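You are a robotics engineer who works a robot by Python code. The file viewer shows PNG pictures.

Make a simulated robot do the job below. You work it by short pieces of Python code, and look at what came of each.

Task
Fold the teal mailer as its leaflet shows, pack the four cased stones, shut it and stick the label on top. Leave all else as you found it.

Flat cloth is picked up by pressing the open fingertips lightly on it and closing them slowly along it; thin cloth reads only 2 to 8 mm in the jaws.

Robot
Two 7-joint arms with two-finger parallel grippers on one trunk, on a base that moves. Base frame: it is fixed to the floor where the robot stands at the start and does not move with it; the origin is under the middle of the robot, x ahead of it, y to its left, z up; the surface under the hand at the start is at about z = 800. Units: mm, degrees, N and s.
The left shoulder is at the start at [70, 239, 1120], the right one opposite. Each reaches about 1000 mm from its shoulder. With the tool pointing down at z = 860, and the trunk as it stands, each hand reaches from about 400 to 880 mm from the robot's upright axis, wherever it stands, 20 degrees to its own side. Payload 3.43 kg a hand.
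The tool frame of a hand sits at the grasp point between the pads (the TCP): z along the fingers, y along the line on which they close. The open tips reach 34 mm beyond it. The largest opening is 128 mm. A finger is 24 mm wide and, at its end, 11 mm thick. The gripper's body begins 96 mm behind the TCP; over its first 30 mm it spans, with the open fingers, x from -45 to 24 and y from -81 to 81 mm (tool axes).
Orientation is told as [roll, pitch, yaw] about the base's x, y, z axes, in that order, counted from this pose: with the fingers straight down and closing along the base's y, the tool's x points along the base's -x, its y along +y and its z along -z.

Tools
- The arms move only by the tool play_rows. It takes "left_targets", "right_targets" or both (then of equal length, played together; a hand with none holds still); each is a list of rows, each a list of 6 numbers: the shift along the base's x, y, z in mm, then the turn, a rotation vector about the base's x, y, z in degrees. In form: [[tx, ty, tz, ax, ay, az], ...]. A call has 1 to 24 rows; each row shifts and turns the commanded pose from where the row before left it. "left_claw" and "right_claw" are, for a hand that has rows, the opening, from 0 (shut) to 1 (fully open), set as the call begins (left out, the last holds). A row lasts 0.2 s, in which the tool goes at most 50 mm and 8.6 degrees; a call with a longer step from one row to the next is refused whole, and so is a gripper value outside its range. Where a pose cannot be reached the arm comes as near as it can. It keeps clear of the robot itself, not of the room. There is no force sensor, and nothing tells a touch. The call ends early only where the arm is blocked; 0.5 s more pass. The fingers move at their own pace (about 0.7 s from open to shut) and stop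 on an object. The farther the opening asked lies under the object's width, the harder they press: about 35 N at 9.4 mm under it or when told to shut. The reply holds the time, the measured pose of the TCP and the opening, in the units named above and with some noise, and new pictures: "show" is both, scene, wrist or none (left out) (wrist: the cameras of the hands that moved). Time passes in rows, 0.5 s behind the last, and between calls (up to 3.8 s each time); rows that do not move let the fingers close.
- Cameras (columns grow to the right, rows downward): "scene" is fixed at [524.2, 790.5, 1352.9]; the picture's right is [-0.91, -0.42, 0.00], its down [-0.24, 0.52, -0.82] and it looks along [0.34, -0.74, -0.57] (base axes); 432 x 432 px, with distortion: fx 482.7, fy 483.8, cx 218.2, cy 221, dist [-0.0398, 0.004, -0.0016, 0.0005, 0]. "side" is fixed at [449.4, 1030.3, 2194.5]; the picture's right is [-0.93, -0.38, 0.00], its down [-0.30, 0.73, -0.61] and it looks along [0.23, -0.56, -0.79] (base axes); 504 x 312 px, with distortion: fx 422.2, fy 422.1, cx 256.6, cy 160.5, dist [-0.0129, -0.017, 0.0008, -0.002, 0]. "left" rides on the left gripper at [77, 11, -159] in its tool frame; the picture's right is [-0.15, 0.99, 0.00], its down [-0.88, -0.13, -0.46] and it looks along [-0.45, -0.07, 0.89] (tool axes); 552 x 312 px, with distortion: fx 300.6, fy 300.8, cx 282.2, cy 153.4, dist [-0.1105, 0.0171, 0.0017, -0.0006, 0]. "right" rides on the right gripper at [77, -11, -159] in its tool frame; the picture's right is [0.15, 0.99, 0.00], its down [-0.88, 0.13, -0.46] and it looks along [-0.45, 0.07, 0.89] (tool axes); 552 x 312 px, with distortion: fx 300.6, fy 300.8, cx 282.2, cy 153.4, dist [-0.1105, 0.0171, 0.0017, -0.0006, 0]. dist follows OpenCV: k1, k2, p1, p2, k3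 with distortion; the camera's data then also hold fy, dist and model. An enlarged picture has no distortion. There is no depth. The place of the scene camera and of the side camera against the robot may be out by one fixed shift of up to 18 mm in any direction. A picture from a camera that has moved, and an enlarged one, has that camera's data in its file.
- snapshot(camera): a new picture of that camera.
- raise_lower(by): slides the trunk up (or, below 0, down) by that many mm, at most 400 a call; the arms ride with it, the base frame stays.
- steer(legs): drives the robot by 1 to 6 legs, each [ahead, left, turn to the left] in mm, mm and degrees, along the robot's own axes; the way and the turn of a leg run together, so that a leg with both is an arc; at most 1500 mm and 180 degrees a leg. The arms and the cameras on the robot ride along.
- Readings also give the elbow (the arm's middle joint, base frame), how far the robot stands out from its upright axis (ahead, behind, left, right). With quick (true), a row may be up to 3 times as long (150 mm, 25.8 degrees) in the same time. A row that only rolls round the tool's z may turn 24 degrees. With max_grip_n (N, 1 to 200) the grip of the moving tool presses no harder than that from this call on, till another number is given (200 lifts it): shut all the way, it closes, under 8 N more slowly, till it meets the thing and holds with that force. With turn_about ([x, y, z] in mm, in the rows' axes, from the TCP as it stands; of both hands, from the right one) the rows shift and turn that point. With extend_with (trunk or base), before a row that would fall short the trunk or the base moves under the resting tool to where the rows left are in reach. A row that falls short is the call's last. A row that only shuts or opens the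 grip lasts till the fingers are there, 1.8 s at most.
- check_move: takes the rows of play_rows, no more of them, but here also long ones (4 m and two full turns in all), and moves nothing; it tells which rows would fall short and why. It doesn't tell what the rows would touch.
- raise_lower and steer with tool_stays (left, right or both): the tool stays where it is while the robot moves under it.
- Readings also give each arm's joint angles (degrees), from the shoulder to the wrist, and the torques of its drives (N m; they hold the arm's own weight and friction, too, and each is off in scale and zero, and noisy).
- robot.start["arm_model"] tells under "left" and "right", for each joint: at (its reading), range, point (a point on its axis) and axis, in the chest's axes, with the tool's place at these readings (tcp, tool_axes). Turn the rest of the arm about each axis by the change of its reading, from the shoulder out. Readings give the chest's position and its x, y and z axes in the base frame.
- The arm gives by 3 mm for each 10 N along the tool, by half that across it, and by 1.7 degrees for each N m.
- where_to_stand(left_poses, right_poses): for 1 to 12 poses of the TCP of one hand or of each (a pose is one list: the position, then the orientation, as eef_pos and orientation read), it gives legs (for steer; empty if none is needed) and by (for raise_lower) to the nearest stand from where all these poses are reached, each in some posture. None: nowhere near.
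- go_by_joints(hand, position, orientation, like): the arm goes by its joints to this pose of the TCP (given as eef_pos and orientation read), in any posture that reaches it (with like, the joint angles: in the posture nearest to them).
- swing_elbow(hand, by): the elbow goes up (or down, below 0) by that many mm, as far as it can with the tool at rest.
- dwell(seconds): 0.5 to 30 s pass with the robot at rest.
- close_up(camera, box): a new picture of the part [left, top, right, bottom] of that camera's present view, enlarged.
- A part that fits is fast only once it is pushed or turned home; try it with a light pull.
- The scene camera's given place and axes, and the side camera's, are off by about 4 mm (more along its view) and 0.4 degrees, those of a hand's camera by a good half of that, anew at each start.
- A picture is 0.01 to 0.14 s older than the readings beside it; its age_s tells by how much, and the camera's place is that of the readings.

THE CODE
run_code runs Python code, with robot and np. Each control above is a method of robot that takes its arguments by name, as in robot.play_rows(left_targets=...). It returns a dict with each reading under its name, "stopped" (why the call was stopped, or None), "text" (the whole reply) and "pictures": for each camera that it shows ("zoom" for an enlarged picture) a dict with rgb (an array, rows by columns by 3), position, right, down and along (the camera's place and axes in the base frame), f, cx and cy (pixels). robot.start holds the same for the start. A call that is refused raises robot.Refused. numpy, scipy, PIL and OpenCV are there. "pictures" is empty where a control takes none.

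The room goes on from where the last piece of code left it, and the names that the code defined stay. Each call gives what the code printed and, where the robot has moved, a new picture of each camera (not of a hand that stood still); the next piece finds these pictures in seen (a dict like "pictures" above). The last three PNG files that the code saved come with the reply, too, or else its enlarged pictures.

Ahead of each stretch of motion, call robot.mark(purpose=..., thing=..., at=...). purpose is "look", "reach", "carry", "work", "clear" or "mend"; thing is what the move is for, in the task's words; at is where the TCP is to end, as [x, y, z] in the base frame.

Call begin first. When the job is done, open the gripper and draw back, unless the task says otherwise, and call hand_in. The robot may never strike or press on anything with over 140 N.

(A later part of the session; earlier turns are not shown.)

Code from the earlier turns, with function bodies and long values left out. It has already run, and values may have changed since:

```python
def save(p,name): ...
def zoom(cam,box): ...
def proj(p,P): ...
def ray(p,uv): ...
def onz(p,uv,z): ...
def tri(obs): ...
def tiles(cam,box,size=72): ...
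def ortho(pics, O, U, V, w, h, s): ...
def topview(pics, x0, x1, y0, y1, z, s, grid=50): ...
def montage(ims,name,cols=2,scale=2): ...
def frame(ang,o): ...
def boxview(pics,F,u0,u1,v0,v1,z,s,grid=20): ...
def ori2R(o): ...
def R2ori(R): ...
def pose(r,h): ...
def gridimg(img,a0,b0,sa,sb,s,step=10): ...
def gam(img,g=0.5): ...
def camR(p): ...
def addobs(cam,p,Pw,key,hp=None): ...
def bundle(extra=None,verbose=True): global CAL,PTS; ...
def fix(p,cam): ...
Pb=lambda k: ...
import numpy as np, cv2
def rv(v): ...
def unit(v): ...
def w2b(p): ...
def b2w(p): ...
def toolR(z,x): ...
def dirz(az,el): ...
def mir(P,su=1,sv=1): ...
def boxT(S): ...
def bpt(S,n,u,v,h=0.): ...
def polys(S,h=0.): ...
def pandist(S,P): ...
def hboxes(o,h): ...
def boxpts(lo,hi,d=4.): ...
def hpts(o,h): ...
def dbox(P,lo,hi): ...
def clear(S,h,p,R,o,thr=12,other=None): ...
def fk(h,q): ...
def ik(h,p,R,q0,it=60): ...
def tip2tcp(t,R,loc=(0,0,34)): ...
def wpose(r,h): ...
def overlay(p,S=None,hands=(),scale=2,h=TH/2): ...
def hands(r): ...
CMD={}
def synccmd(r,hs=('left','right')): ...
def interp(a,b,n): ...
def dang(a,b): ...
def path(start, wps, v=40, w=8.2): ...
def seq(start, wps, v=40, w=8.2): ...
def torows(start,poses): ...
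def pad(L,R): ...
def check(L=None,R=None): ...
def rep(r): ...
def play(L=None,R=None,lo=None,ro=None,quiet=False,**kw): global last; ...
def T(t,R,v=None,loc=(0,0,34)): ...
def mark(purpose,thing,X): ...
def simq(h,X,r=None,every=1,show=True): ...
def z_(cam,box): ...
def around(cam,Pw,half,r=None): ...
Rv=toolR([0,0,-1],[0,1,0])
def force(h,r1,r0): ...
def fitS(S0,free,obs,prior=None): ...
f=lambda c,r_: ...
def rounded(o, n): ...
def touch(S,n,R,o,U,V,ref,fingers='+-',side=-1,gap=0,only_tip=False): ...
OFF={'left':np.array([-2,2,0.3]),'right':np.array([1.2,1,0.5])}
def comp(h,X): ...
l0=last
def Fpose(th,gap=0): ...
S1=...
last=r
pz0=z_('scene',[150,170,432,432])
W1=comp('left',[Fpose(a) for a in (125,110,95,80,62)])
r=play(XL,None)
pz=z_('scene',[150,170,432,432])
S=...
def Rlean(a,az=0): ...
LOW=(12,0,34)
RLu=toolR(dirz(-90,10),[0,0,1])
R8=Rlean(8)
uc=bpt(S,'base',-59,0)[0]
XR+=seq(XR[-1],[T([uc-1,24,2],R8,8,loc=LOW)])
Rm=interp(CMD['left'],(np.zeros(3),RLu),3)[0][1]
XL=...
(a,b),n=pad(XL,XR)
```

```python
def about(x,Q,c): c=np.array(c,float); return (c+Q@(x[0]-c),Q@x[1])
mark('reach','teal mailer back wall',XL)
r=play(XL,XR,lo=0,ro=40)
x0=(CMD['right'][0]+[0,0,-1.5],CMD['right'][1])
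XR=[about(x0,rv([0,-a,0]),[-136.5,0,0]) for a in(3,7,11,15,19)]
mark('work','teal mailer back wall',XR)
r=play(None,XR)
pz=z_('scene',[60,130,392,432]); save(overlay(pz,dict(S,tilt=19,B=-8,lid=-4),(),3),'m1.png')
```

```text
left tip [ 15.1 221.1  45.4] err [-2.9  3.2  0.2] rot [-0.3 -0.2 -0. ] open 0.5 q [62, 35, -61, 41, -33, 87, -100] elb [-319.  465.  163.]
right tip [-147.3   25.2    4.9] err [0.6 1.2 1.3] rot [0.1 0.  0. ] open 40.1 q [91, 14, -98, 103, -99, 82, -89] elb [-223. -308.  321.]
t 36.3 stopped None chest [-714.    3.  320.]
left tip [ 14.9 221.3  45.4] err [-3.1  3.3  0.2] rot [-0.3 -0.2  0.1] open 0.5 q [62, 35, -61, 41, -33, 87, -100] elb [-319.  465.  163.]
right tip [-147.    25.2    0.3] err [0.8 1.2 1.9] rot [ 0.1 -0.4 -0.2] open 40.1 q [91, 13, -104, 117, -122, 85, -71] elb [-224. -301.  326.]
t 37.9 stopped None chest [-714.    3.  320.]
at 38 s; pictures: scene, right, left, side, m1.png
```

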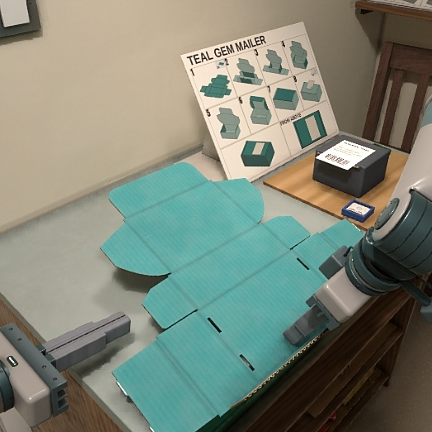

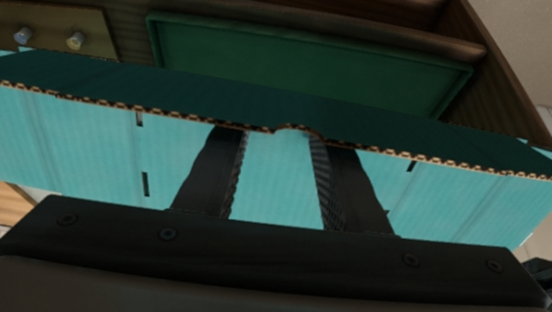

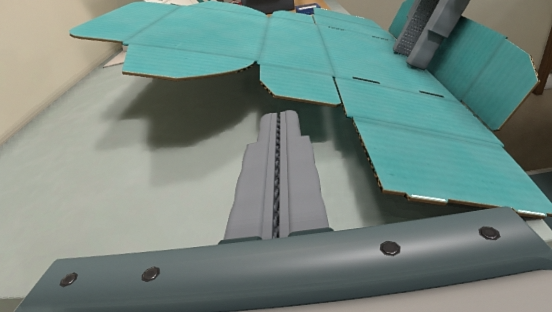

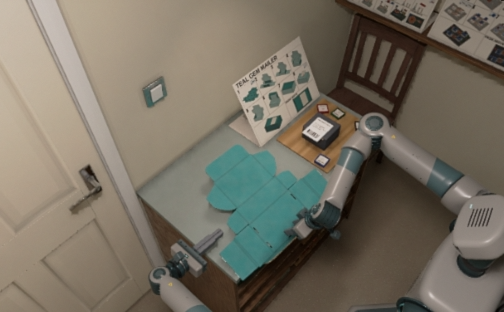

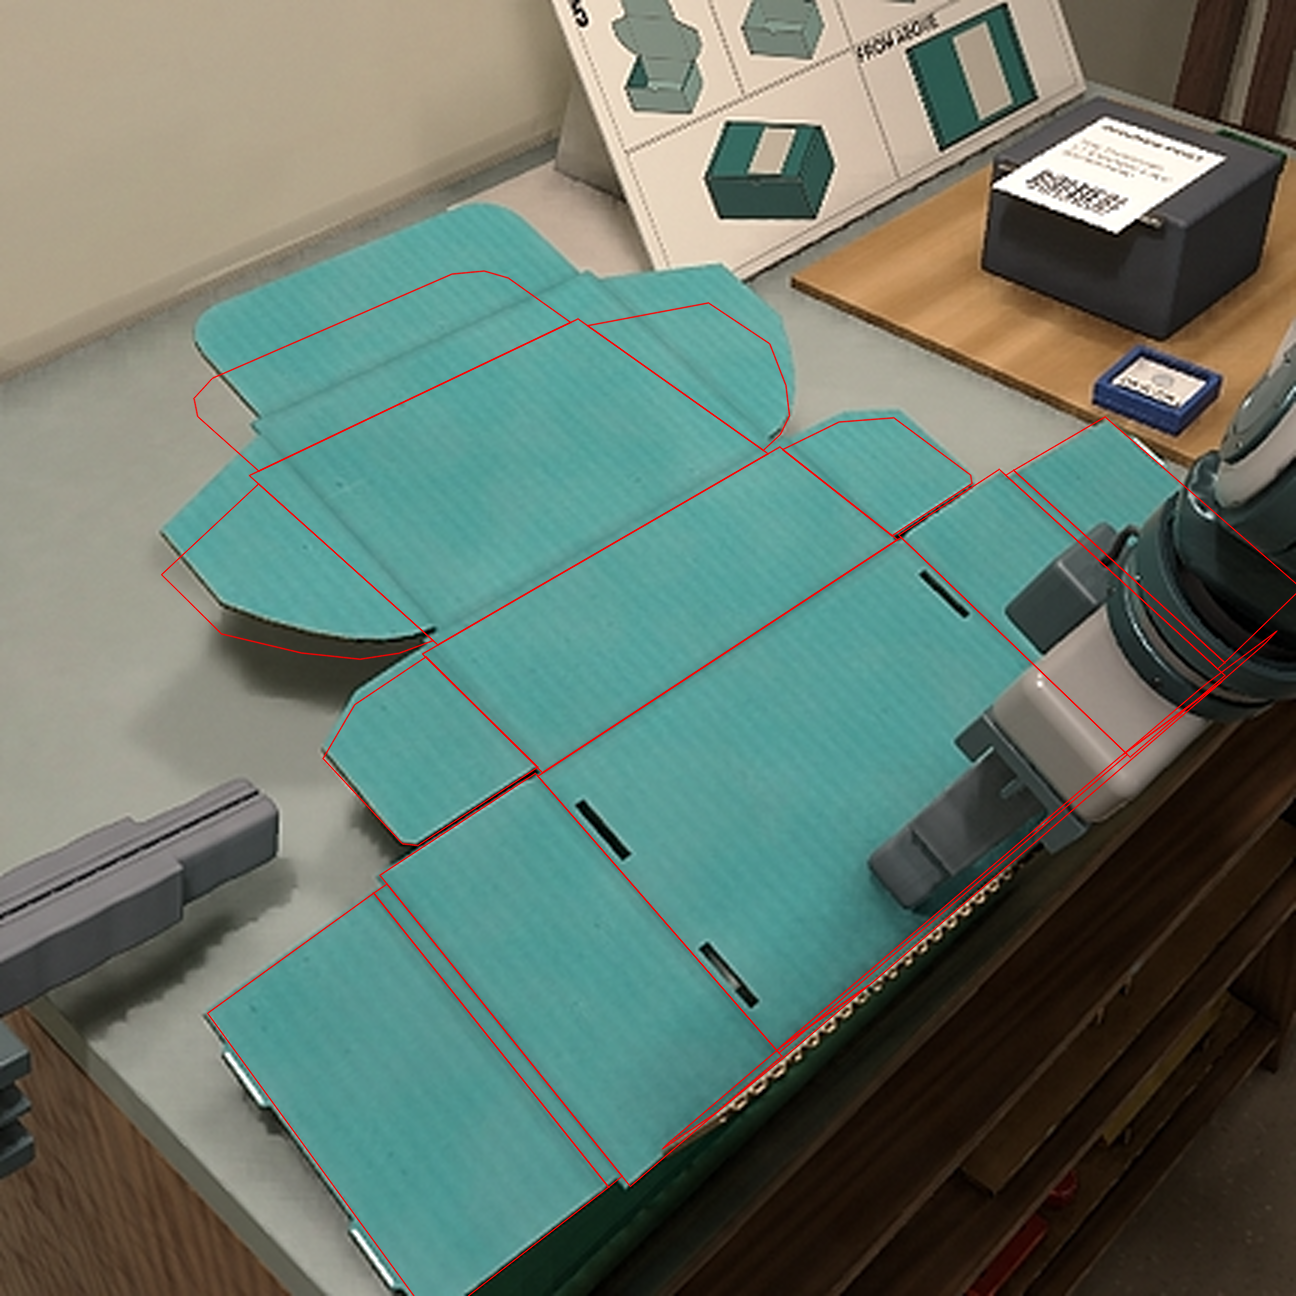

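```python
S=fitS(dict(S,tilt=19,B=-2,lid=-1),['u','v','yaw','tilt','B','lid'],[(pz,f(537,768),'base',67,107,1.4),(pz,f(205,1014),'iL',61.2,260,1.4),(pz,f(1106,418),'iR',61.2,-260,1.4),(pz,f(379,876),'oL',68.5,182.7,1.4),(pz,f(628,1185),'oL',-68.5,182.7,1.4),(pz,f(584,270),'lid',270.5,-98,1.4),(pz,f(161,532),'dL',241,161.5,1.4),(pz,f(899,410),'eBR',122,-168,1.4),(pz,f(722,264),'dR',241,-161.5,1.4)])
print(bpt(S,'B',122,50,-1.4),bpt(S,'eBL',122,168,-1.4),bpt(S,'eBL',110,168,-1.4))
OFF['left']=np.array([-3,3,0.3])
RL7=toolR(dirz(-91,7),[0,0,1])
XL=comp('left',[T([15,205,35],RL7),T([13,74,35],RL7)])
XL=path(CMD['left'],XL,v=25)
for x in XL: print(clear(S,'left',x[0]+OFF['left'],x[1],0,thr=5))
check(XL)
```

```text
{'u': -99.8, 'v': 25.8, 'yaw': -2.4, 'tilt': 19.2, 'B': -2.0, 'lid': -0.0} res [2.2 0.8 0.3 0.8 0.4 1.9 0.4 0.7 1.5]
[15.77 70.65 51.17] [ 20.44 188.55  52.8 ] [  8.99 189.05  49.25]
[]
[('tip+', 'eBL', -0.3), ('tip-', 'eBL', 2.9)]
[('tip+', 'eBL', -1.3), ('tip-', 'eBL', 0.5)]
[('tip+', 'eBL', -1.4), ('fin+', 'eBL', -1.3), ('tip-', 'eBL', -1.3), ('fin-', 'eBL', -1.2), ('body', 'iL', -1.4)]
[('tip+', 'B', -0.8), ('tip+', 'eBL', -1.4), ('fin+', 'eBL', -1.4), ('tip-', 'B', 2.3), ('tip-', 'eBL', -1.4), ('fin-', 'eBL', -1.4), ('body', 'iL', -1.2)]
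[('tip+', 'B', -1.4), ('tip+', 'eBL', -1.4), ('fin+', 'eBL', -1.3), ('tip-', 'B', -0.3), ('tip-', 'eBL', -1.2), ('fin-', 'eBL', -1.4), ('body', 'iL', -1.2), ('body2', 'iL', 0.8)]
[('tip+', 'B', -1.4), ('tip+', 'eBL', 4.7), ('fin+', 'B', -1.4), ('fin+', 'eBL', -1.4), ('tip-', 'B', -1.4), ('tip-', 'eBL', 4.8), ('fin-', 'B', -1.3), ('fin-', 'eBL', -1.4), ('body', 'oL', -1.0), ('body', 'sL', -1.0), ('body', 'iL', -1.1), ('body2', 'iL', -1.1)]
left 7 every row is in reach
at 38 s; pictures: scene, side
```

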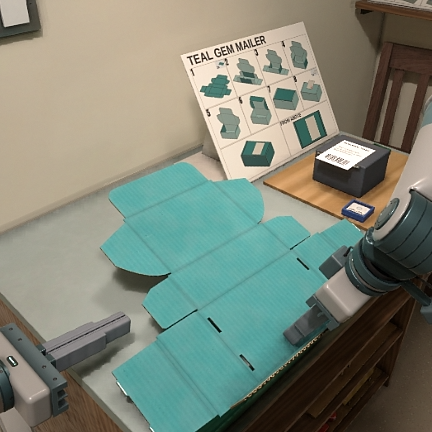

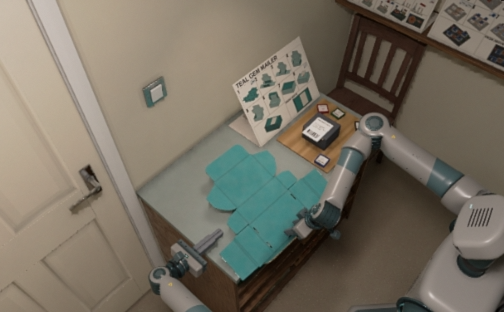

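```python
RL7=toolR(dirz(-93,8),[0,0,1])
XL=comp('left',[T([42,195,33],RL7),T([38,88,33],RL7)])
XL=path(CMD['left'],XL,v=27)
for x in XL: print(clear(S,'left',x[0]+OFF['left'],x[1],0,thr=5))
check(XL); simq('left',XL,every=9)
```

```text
[]
[]
[]
[('fin+', 'eBL', 3.0)]
[('tip+', 'eBL', 4.1), ('fin+', 'eBL', 0.1)]
[('tip+', 'B', 4.8), ('tip+', 'eBL', 3.8), ('fin+', 'eBL', -1.4), ('body', 'iL', 4.6)]
left 6 left hand would fall short: row 2, 3, 4, 5, 6 (row 2: joint 4 at its end (1 is at the shoulder); short by 12.0 mm and 1.0 degrees; another posture of the arm reaches the last pose; with extend_with the robot looks for a place from which the rows are in reach)
0 [  68.   23.  -64.   15.  -33.   99. -107.] 0.0 0.0 [-268.  383.  180.]
5 [  65.   21.  -66.   31.  -32.   84. -102.] 0.0 0.0 [-271.  366.  157.]
at 38 s; pictures: scene, side
```

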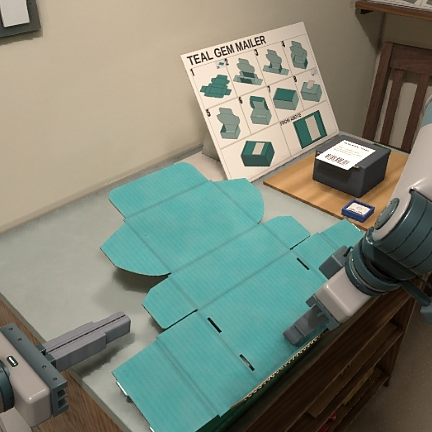

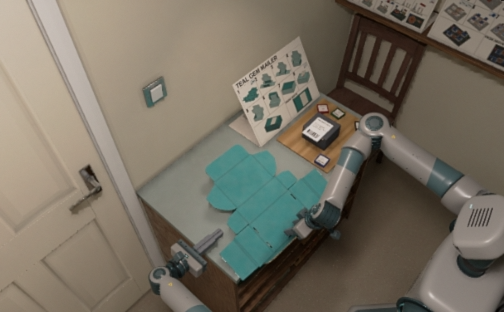

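```python
for az0,u0,az1,u1,el in[(-86,30,-90,40,10),(-86,30,-89,44,10),(-86,30,-90,36,12),(-86,30,-88,45,12)]:
    Ra=toolR(dirz(az0,el),[0,0,1]); Rb=toolR(dirz(az1,el),[0,0,1])
    XL=path(CMD['left'],comp('left',[T([u0,195,30],Ra),T([u1,90,29],Rb)]),v=27)
    print(az0,u0,az1,u1,el,[c for x in XL for c in clear(S,'left',x[0]+OFF['left'],x[1],0,thr=3)])
    check(XL)
```

```text
-86 30 -90 40 10 [('body', 'iL', 1.9), ('fin+', 'eBL', 0.6), ('body', 'iL', -0.8), ('fin+', 'eBL', -1.3), ('body', 'iL', -1.3), ('fin+', 'eBL', -1.3), ('body', 'iL', -0.9)]
left 6 every row is in reach
-86 30 -89 44 10 [('body', 'iL', 1.4), ('fin+', 'eBL', 1.1), ('body', 'iL', -1.1), ('fin+', 'eBL', -0.7), ('body', 'iL', -1.1), ('fin+', 'eBL', -1.3), ('body', 'iL', 0.4)]
left 6 every row is in reach
-86 30 -90 36 12 [('body', 'iL', 2.3), ('tip+', 'eBL', 1.7), ('fin+', 'eBL', -1.2), ('body', 'iL', -1.1), ('tip+', 'eBL', 2.5), ('fin+', 'eBL', -1.4), ('body', 'iL', -1.1), ('fin+', 'eBL', -1.4), ('fin-', 'eBL', 2.8), ('body', 'iL', -0.9)]
left 6 every row is in reach
-86 30 -88 45 12 [('body', 'iL', 1.3), ('tip+', 'eBL', 3.0), ('fin+', 'eBL', -0.7), ('body', 'iL', -1.3), ('fin+', 'eBL', -1.2), ('body', 'iL', -1.0), ('fin+', 'eBL', -1.4), ('body', 'iL', -0.9)]
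left 6 every row is in reach
at 38 s; pictures: scene, side
```

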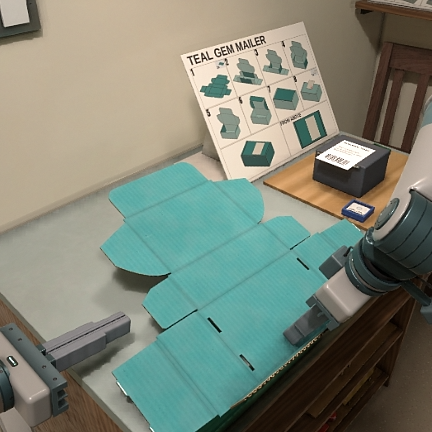

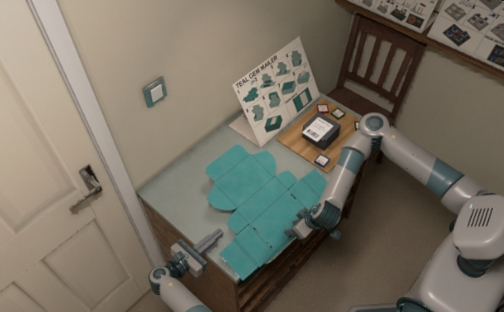

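```python
def Rside(az,el,roll): 
    z=dirz(az,el); return rv(z*roll)@toolR(z,[0,0,1])
for roll in(-12,12):
  for az0,u0,az1,u1,el in[(-87,30,-90,41,11)]:
    Ra=Rside(az0,el,roll); Rb=Rside(az1,el,roll)
    XL=path(CMD['left'],comp('left',[T([u0,200,30],Ra),T([u1,92,29],Rb)]),v=27)
    print(roll,Rb[:,1],[c for x in XL for c in clear(S,'left',x[0]+OFF['left'],x[1],0,thr=5)])
    check(XL)
```

```text
-12 [-0.98 -0.04  0.2 ] [('tip+', 'eBL', 3.5), ('fin+', 'eBL', -0.7), ('tip+', 'eBL', 3.3), ('fin+', 'eBL', -1.2), ('tip+', 'eBL', 4.4), ('fin+', 'eBL', -1.4)]
left 6 every row is in reach
12 [-0.98  0.04 -0.2 ] [('fin+', 'eBL', 3.9), ('body', 'iL', -1.2), ('fin+', 'eBL', 0.7), ('body', 'iL', -1.2), ('fin+', 'eBL', -1.3), ('body', 'iL', 2.3)]
left 6 every row is in reach
at 38 s; pictures: scene, side
```

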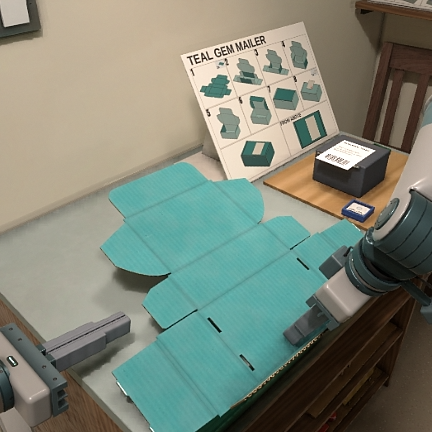

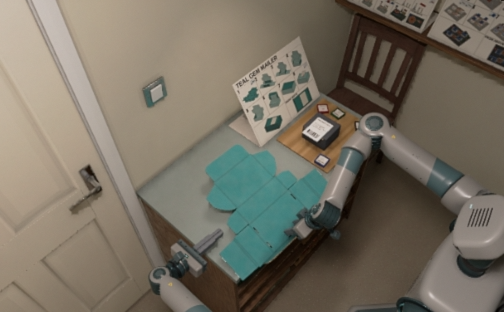

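```python
Ra=Rside(-87,11,-11); Rb=Rside(-89,11,-11)
XL=path(CMD['left'],comp('left',[T([35,195,28],Ra),T([43,140,27],Rb),T([44,100,27],Rb)]),v=26)
cs=[c for x in XL for c in clear(S,'left',x[0]+OFF['left'],x[1],0,thr=5)]; print(cs)
t=robot.check_move(left_targets=torows(CMD['left'],XL))['text']; print(t)
if 'every row' in t:
    mark('reach','teal mailer back wall',XL)
    r=play(XL,None)
    pz=z_('scene',[60,130,392,432]); save(overlay(pz,S,hands(r)[:1],3),'m1.png')
```

```text
[('body', 'iL', 3.9), ('fin+', 'eBL', 2.4), ('body', 'iL', 4.2), ('fin+', 'eBL', -0.7), ('body', 'iL', 4.0)]
every row is in reach
left tip [44.7 99.9 25.7] err [-2.3  2.9 -1.1] rot [-0.2 -0.1  0.1] open 0.5 q [63, 27, -67, 43, -32, 74, -87] elb [-292.  411.  153.]
right tip [-147.2   25.     0.1] err [0.5 1.  1.7] rot [ 0.1 -0.4 -0.1] open 40.1 q [91, 12, -104, 117, -122, 85, -71] elb [-224. -301.  326.]
t 39.7 stopped None chest [-714.    2.  319.]
at 40 s; pictures: scene, left, side, m1.png
```

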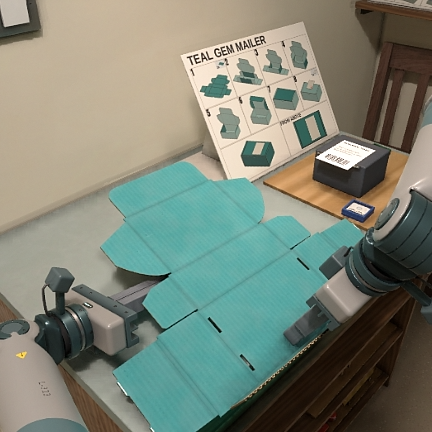

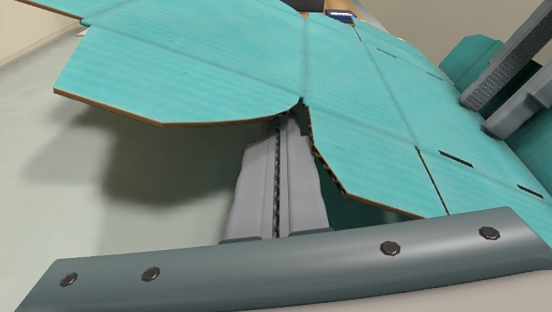

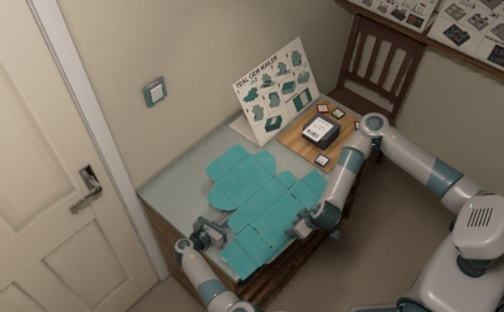

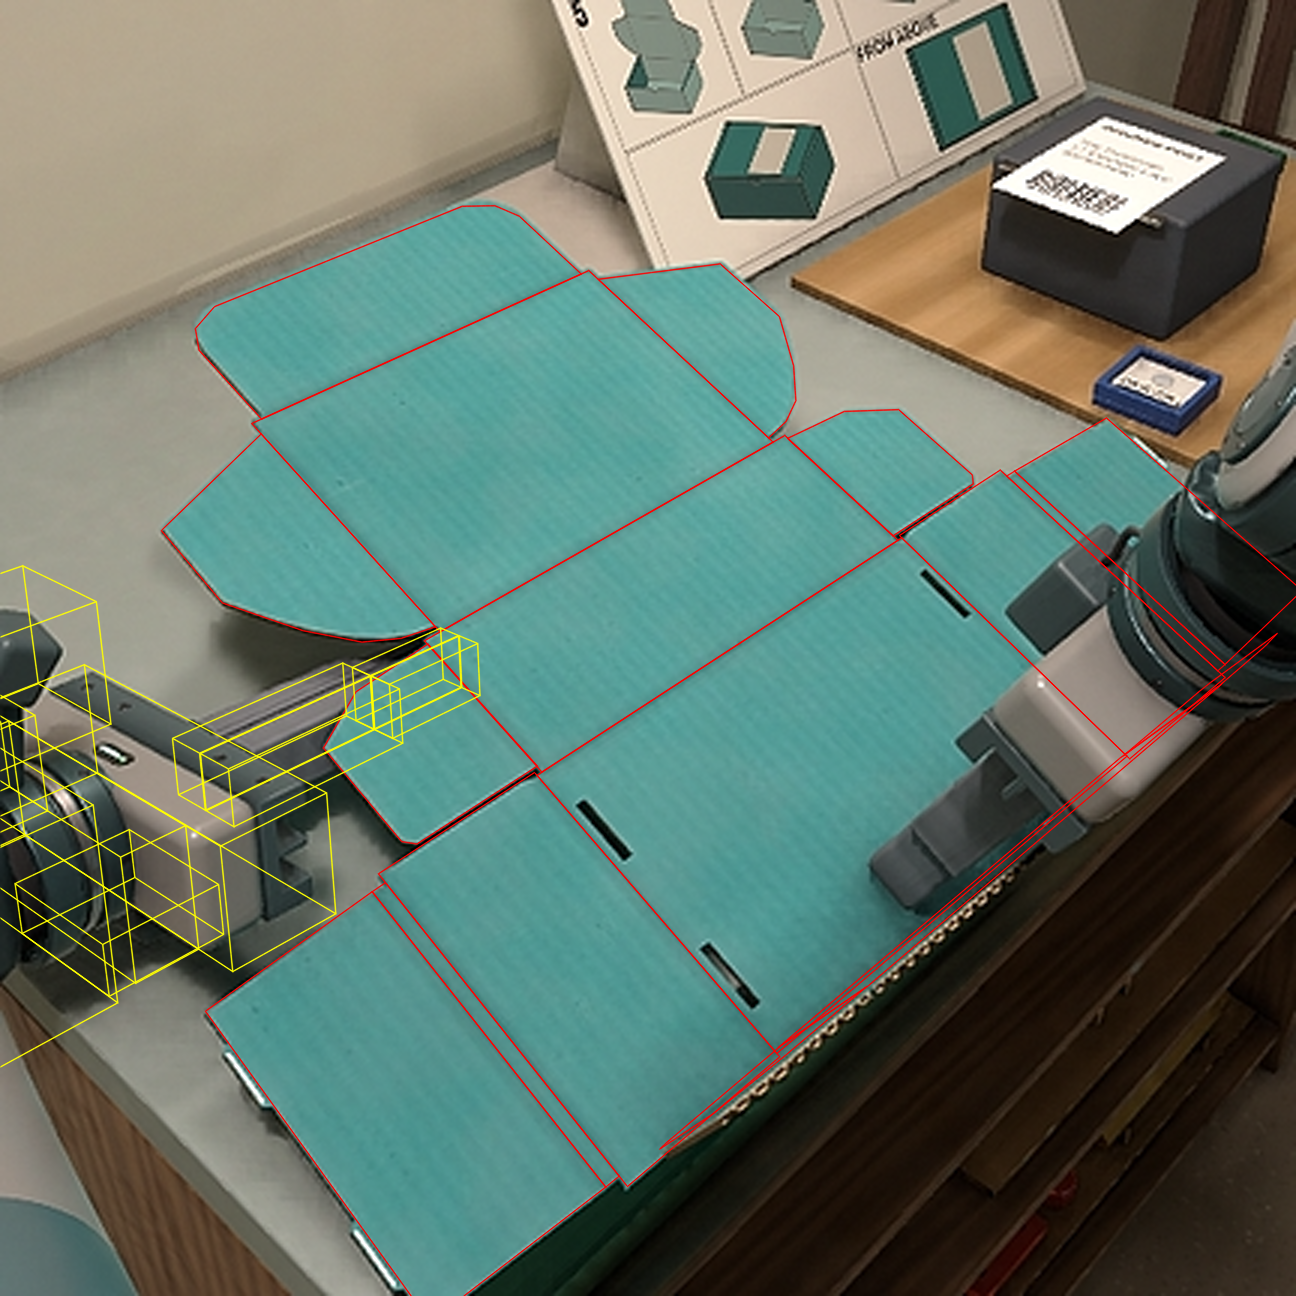

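```python
St=dict(S); Sf=dict(S,tilt=0,F=79,B=33,lid=0)
R40=Rlean(40,-2.4)
pin=bpt(Sf,'base',-4,0); print(pin)
x1=about(CMD['right'],rv([0,4,0]),[-136.5,0,0])
Rh=interp(x1,(0,R40),2)[0][1]
XR=seq(CMD['right'],[(x1[0]+[0,0,1.5],x1[1]),T([-148,24,14],Rh,20,LOW),T([pin[0]-1,24,22],R40,30,LOW),T([pin[0]+1,24.3,-4.5],R40,7,LOW)])
for x in XR: print((x[0]+x[1]@LOW).round(0),clear(dict(St,tilt=15,F=79),'right',*x,70,thr=5))
print(clear(Sf,'right',*XR[-1],70,thr=8)); check(R=XR)
```

```text
[-103.8    25.97    1.4 ]
[-159.   24.   -4.] [('tip+', 'base', -1.0), ('tip+', 'F', 4.2), ('tip-', 'base', -1.0)]
[-154.   24.    5.] []
[-148.   24.   14.] []
[-126.   24.   18.] []
[-105.   24.   22.] []
[-104.   24.   15.] [('tip+', 'base', 3.1), ('tip-', 'base', 4.0)]
[-104.   24.    9.] [('tip+', 'base', -0.9), ('tip-', 'base', -1.3)]
[-103.   24.    2.] [('tip+', 'base', -1.1), ('tip+', 'table', 2.1), ('tip-', 'base', -1.4), ('tip-', 'table', 2.1)]
[-103.   24.   -5.] [('tip+', 'base', -1.3), ('tip+', 'table', -4.5), ('tip-', 'base', -1.3), ('tip-', 'table', -4.5)]
[('tip+', 'base', -1.3), ('tip+', 'table', -4.5), ('tip-', 'base', -1.3), ('tip-', 'table', -4.5)]
right 9 every row is in reach
at 40 s; pictures: scene, side
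```

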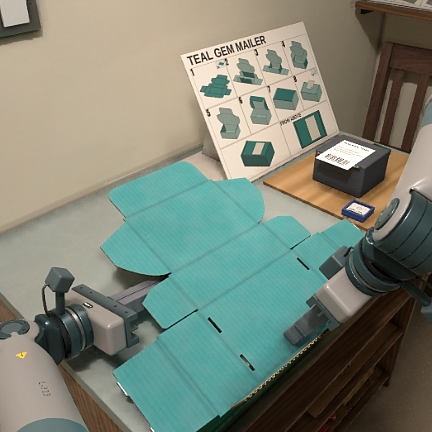

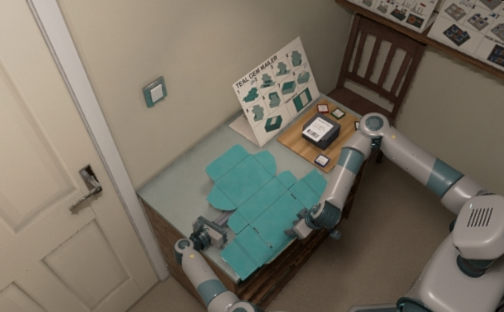

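```python
mark('work','teal mailer back wall',XR)
r=play(None,XR,ro=70)
pz=z_('scene',[60,130,392,432]); save(overlay(pz,Sf,hands(r)[:1],3),'m1.png')
```

```text
left tip [42.6 98.7 26.2] err [-4.4  1.8 -0.7] rot [-0.3 -0.2 -0. ] open 0.5 q [63, 27, -67, 43, -32, 74, -87] elb [-292.  407.  152.]
right tip [-91.8  25.2  16. ] err [ 1.3  1.4 12.3] rot [ 0.2 -1.2 -0.4] open 69.9 q [92, 10, -108, 115, -135, 88, -66] elb [-223. -284.  322.]
t 41.9 stopped None chest [-716.    2.  319.]
at 42 s; pictures: scene, right, side, m1.png
```

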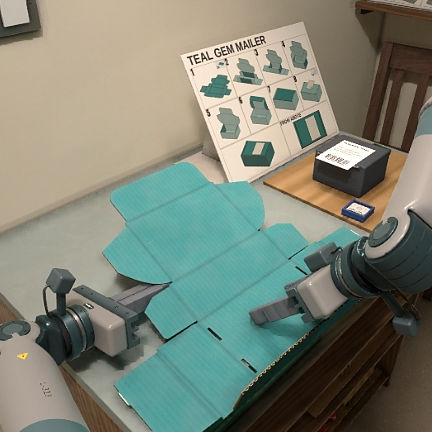

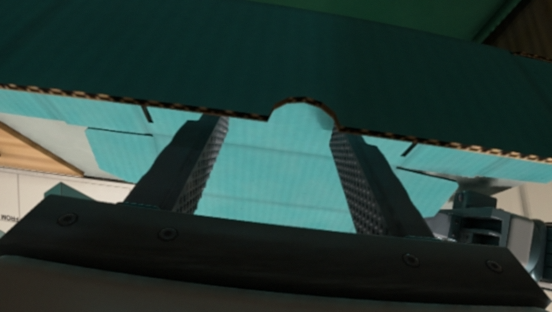

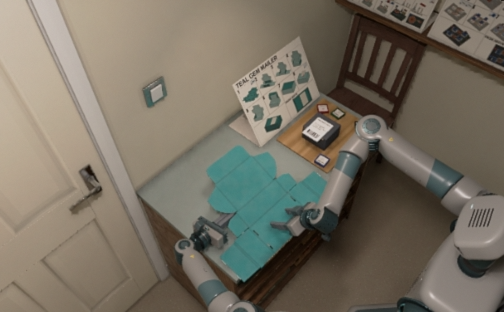

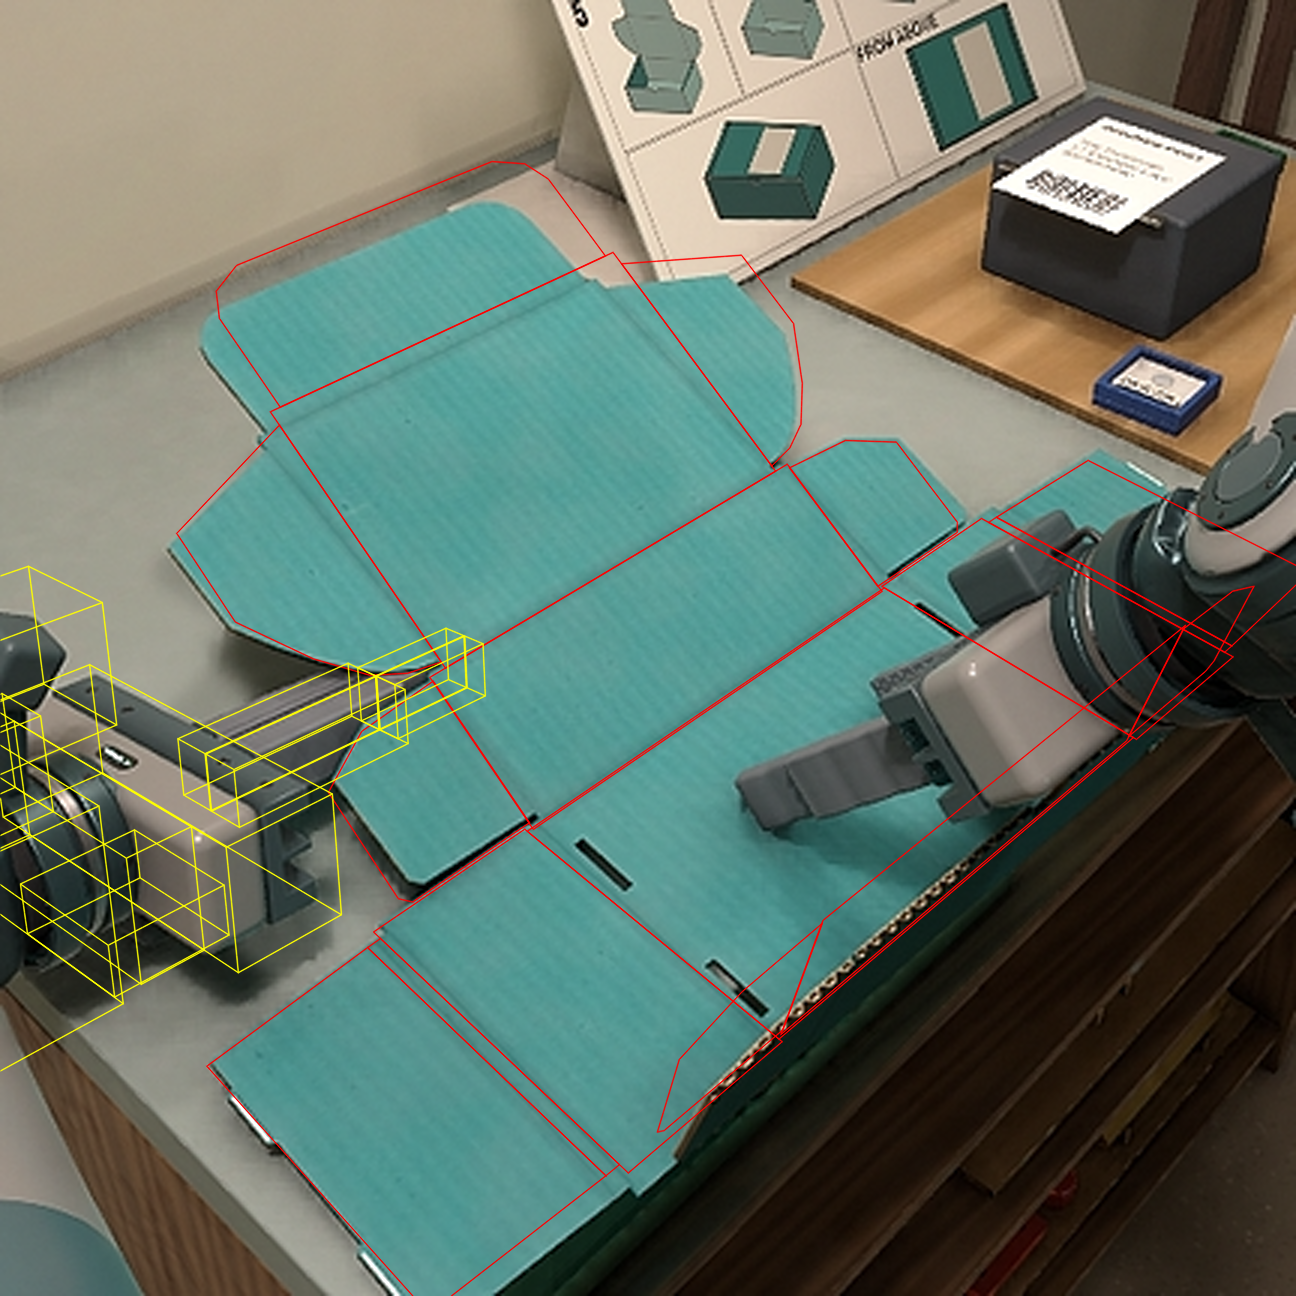

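```python
S=fitS(dict(Sf,tilt=6,B=25,F=76),['u','v','yaw','tilt','B','lid','F'],[(pz,f(535,816),'base',67,107,1.4),(pz,f(208,1066),'iL',61.2,260,1.4),(pz,f(1099,450),'iR',61.2,-260,1.4),(pz,f(379,930),'oL',68.5,182.7,1.4),(pz,f(635,1191),'oL',-68.5,182.7,1.4),(pz,f(597,280),'lid',270.5,-98,1.4),(pz,f(168,548),'dL',241,161.5,1.4),(pz,f(899,438),'eBR',122,-168,1.4),(pz,f(728,275),'dR',241,-161.5,1.4),(pz,f(711,1099),'eFL',-122,168,0)])
Sf=dict(S,tilt=0,lid=0)
def Bpose(th,rad=56):
    k=np.clip((th-35)/55,0,1)
    R=Rside(-89-9*k,11-6*k,-11+11*k)
    return touch(dict(Sf,B=th),'B',R,0,67+rad,60+18*(1-min(1,2*k)),(0,0,34))
ths=[45,55,65,75,85,95,105,115,125,133]
for th in ths:
    x=Bpose(th); print(th,(x[0]+x[1][:,2]*34).round(0),clear(dict(Sf,B=th),'left',*x,0,thr=4,other=('right',*wpose(last,'right'),70)),[c for c in clear(dict(Sf,B=th),'right',CMD['right'][0]+[1,1,7.5],CMD['right'][1],70,thr=6) if c[1] not in('base','table')])
XL=path(CMD['left'],comp('left',[Bpose(t) for t in ths]),v=12); check(XL)
```

```text
{'u': -105.1, 'v': 27.5, 'yaw': -2.3, 'tilt': 5.8, 'B': 21.4, 'lid': -4.9, 'F': 76.7} res [2.  1.5 1.3 2.1 0.8 0.7 1.4 0.3 0.4 0.7]
45 [20. 94. 25.] [('tip+', 'B', -0.0), ('tip+', 'eBL', -1.3), ('fin+', 'eBL', -1.4), ('sbox', 'table', 2.3)] []
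55 [13. 88. 36.] [('tip+', 'B', -0.0), ('tip+', 'eBL', -0.5), ('fin+', 'B', 2.9), ('fin+', 'eBL', -1.4)] []
65 [ 4. 83. 45.] [('tip+', 'B', -0.1), ('tip+', 'lid', 3.3), ('tip+', 'eBL', -0.1), ('fin+', 'B', -0.6), ('fin+', 'eBL', -1.4)] []
75 [-7. 84. 52.] [('tip+', 'B', -0.1), ('tip+', 'lid', 2.1), ('tip+', 'eBL', 1.1), ('fin+', 'B', -0.3), ('fin+', 'eBL', -1.4)] []
85 [-18.  84.  56.] [('tip+', 'B', -0.3), ('tip+', 'lid', 2.9), ('tip+', 'eBL', 3.3), ('fin+', 'B', 0.8), ('fin+', 'eBL', -1.3)] []
95 [-28.  84.  58.] [('tip+', 'B', -0.4), ('tip+', 'lid', 3.6), ('fin+', 'B', 1.6), ('fin+', 'eBL', -1.3), ('fin+', 'dL', 3.8)] []
105 [-36.  85.  59.] [('tip+', 'B', -0.5), ('fin+', 'B', 2.9), ('fin+', 'eBL', -0.6)] []
115 [-45.  85.  59.] [('tip+', 'B', -0.5), ('fin+', 'B', 3.2), ('fin+', 'eBL', 0.2)] []
125 [-54.  86.  57.] [('tip+', 'B', -0.5), ('fin+', 'B', 3.5), ('fin+', 'eBL', 0.9)] [('sbox', 'lid', 5.7)]
133 [-61.  86.  54.] [('tip+', 'B', -0.5), ('fin+', 'B', 3.8), ('fin+', 'eBL', 1.5)] [('body', 'lid', -0.4), ('body', 'tuck', -1.1), ('body2', 'tuck', -1.4), ('sbox', 'lid', -0.3), ('sbox', 'tuck', -1.4), ('wrist', 'tuck', -0.3)]
left 10 every row is in reach
at 42 s; pictures: scene, side
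```

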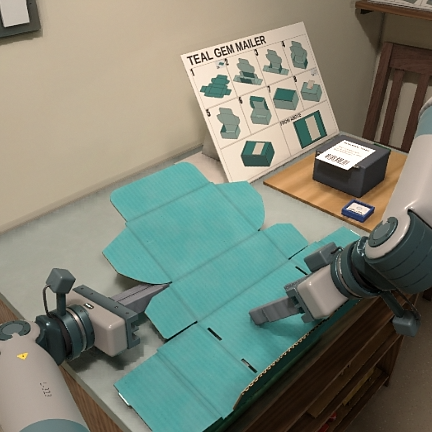

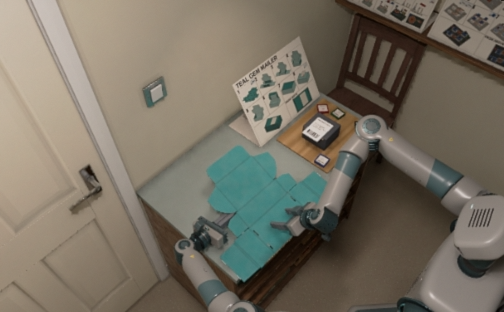

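```python
OFF['left']=np.array([-2.5,2.5,0])
XL=path(CMD['left'],comp('left',[Bpose(t,rad) for t,rad in((45,63),(55,60),(65,57),(75,56),(85,56),(97,56))]),v=12)
mark('work','teal mailer back wall',XL)
r=play(XL,None)
pz=z_('scene',[100,80,432,412]); save(overlay(pz,dict(Sf,B=97),hands(r)[:1],3),'m1.png')
```

```text
left tip [-27.3  84.7  59.8] err [-0.3  2.7  1. ] rot [-0.3 -0.   0.1] open 0.2 q [59, 32, -63, 57, -30, 77, -96] elb [-316.  444.  135.]
right tip [-93.3  24.9  10.9] err [0.  1.1 7.4] rot [-0.1 -0.6 -0.2] open 70.1 q [92, 10, -108, 114, -135, 88, -66] elb [-223. -287.  317.]
t 44.0 stopped None chest [-713.    3.  319.]
at 44 s; pictures: scene, right, left, side, m1.png
```

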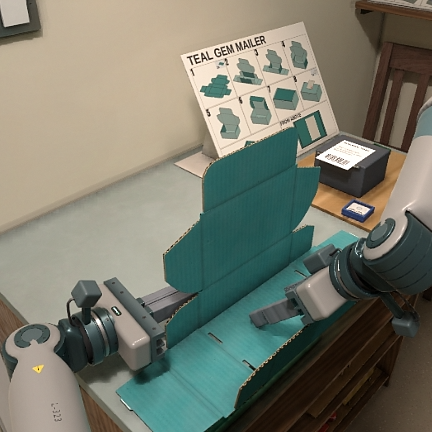

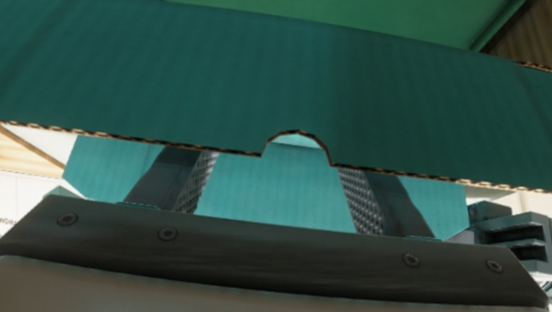

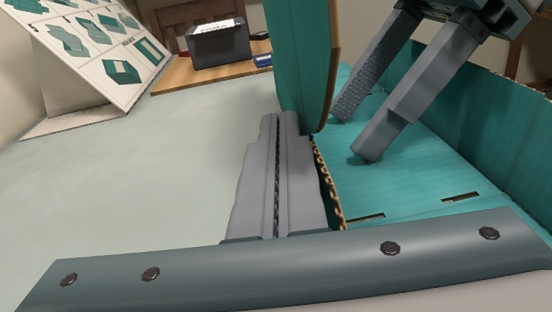

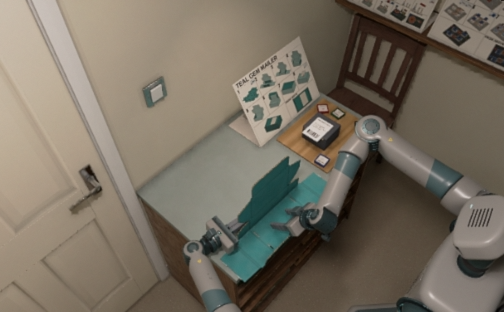

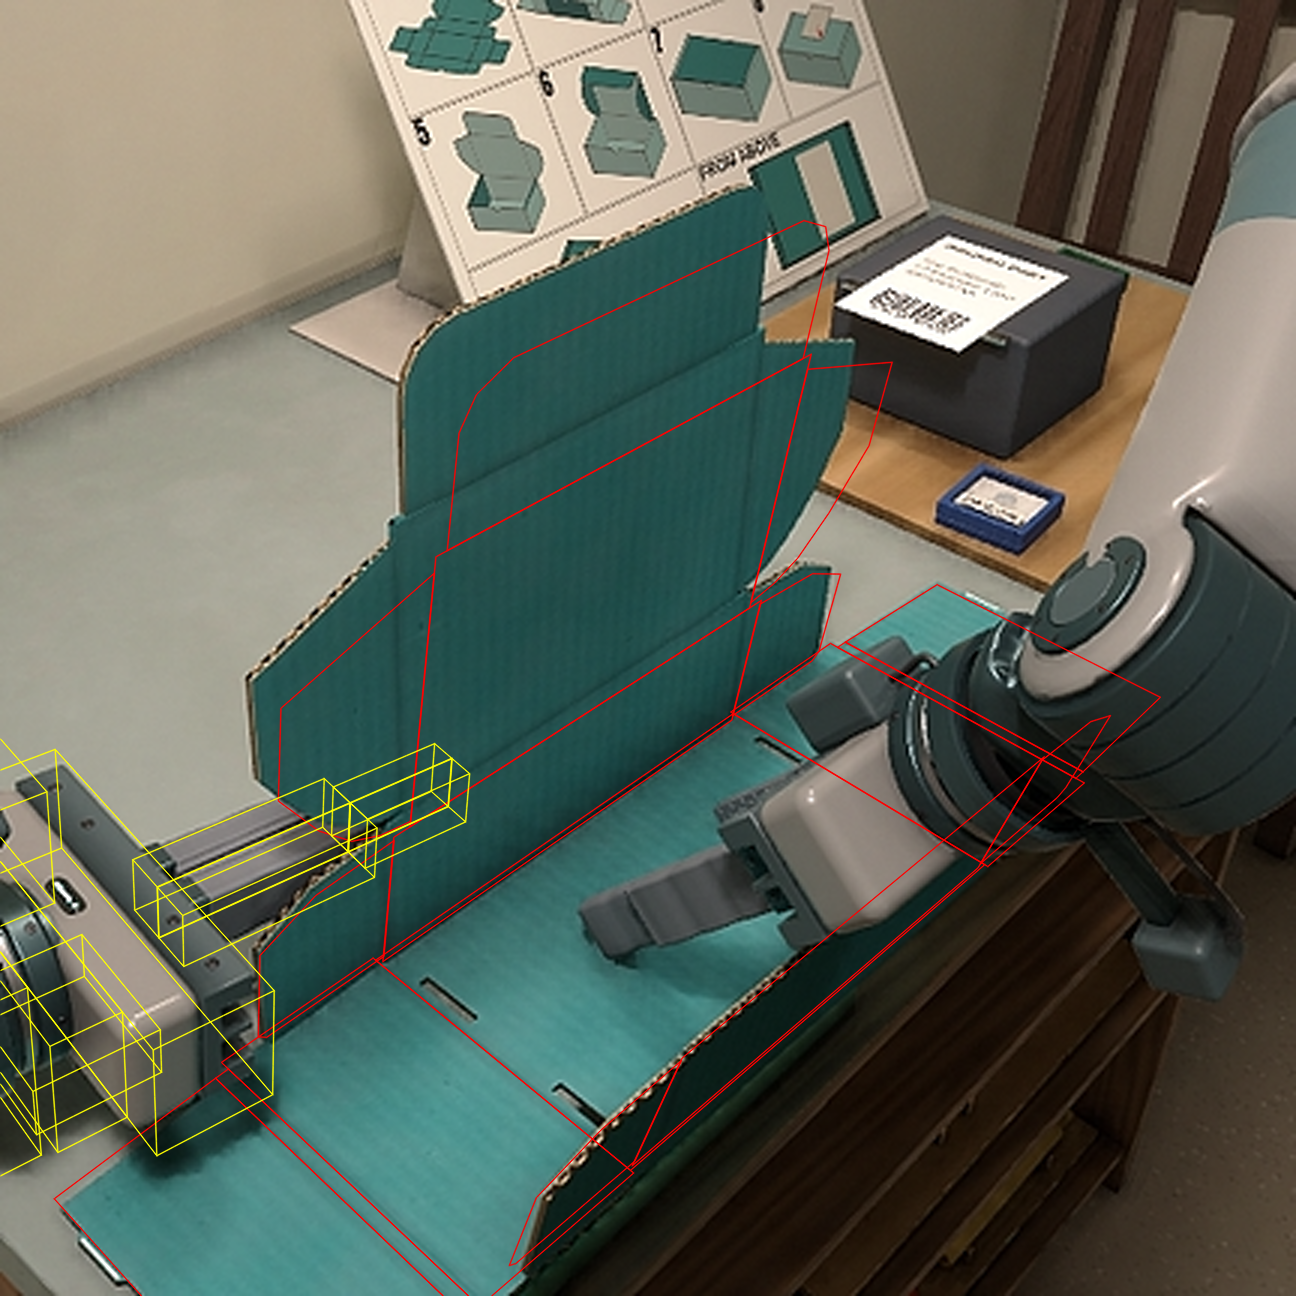

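```python
S=fitS(dict(Sf,B=90),['u','v','yaw','B','lid'],[(pz,f(383,960),'base',67,107,1.4),(pz,f(59,1203),'iL',61.2,260,1.4),(pz,f(942,587),'iR',61.2,-260,1.4),(pz,f(764,330),'lid',270.5,-98,1.4),(pz,f(253,678),'dL',241,161.5,1.4),(pz,f(831,569),'eBR',122,-168,1.4),(pz,f(853,342),'dR',241,-161.5,1.4),(pz,f(394,519),'lid',270.5,98,1.4)])
Sf=dict(S,lid=0)
cR=CMD['right'][0]+CMD['right'][1]@LOW
R46=Rlean(46,-2.4)
XRe=T(cR+[0,0,-0.3],R46,loc=LOW)
ths=[105,115,125,133,140]
for th in ths:
    x=Bpose(th); print(th,(x[0]+x[1][:,2]*34).round(0),clear(dict(Sf,B=th),'left',*x,0,thr=4,other=('right',XRe[0]+[1,1,7.5],R46,70)),[c for c in clear(dict(Sf,B=min(th,135)),'right',XRe[0]+[1,1,7.5],R46,70,thr=8) if c[1] not in('base','table')])
XL=path(CMD['left'],comp('left',[Bpose(t) for t in ths]),v=9); XR=interp(CMD['right'],XRe,3); check(XL,XR)
```

```text
{'u': -107.7, 'v': 26.6, 'yaw': -2.1, 'B': 89.8, 'lid': 0.4} res [0.6 0.7 1.2 0.9 2.2 1.  0.9 1.7]
105 [-39.  84.  59.] [('tip+', 'B', -0.5), ('fin+', 'B', 3.0), ('fin+', 'eBL', -0.4)] []
115 [-48.  84.  59.] [('tip+', 'B', -0.5), ('fin+', 'B', 3.3), ('fin+', 'eBL', 0.3)] []
125 [-57.  85.  57.] [('tip+', 'B', -0.5), ('fin+', 'B', 3.6), ('fin+', 'eBL', 1.0)] []
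133 [-64.  85.  54.] [('tip+', 'B', -0.5), ('fin+', 'B', 3.9), ('fin+', 'eBL', 1.6)] [('sbox', 'lid', -0.0), ('sbox', 'tuck', 0.7), ('wrist', 'tuck', 2.7)]
140 [-70.  85.  50.] [('tip+', 'B', -0.5), ('fin+', 'eBL', 2.0)] [('body', 'lid', 6.9), ('body', 'tuck', 7.4), ('body2', 'tuck', 7.7), ('sbox', 'lid', 0.3), ('sbox', 'tuck', 0.5), ('wrist', 'tuck', 1.1)]
left 5 every row is in reach
right 3 every row is in reach
at 44 s; pictures: scene, side
```

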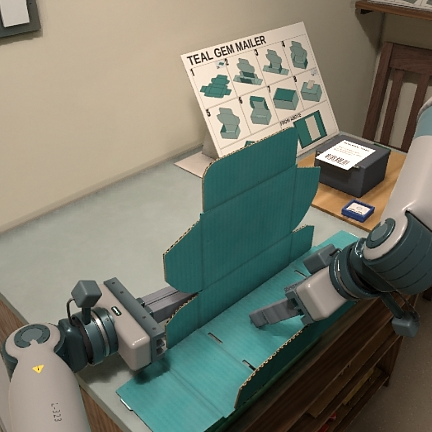

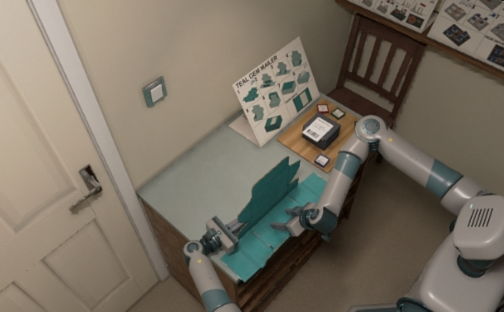

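```python
r=play(XL,XR)
pz=z_('scene',[100,80,432,412]); save(overlay(pz,dict(Sf,B=133),(),3),'m1.png')
zl=z_('left',[200,0,552,200]); save(overlay(zl,dict(Sf,B=133),(),2),'m2.png')
```

```text
left tip [-67.4  85.3  54.2] err [0.2 2.6 3.6] rot [-0.3 -0.1  0.6] open 0.2 q [55, 37, -62, 70, -31, 70, -94] elb [-348.  478.  122.]
right tip [-93.6  25.3  11.7] err [0.6 1.3 7.5] rot [-0.  -0.7  0.2] open 70.1 q [91, 9, -111, 117, -142, 91, -62] elb [-221. -276.  312.]
t 45.6 stopped None chest [-714.    3.  319.]
at 46 s; pictures: scene, right, left, side, m1.png, m2.png
```

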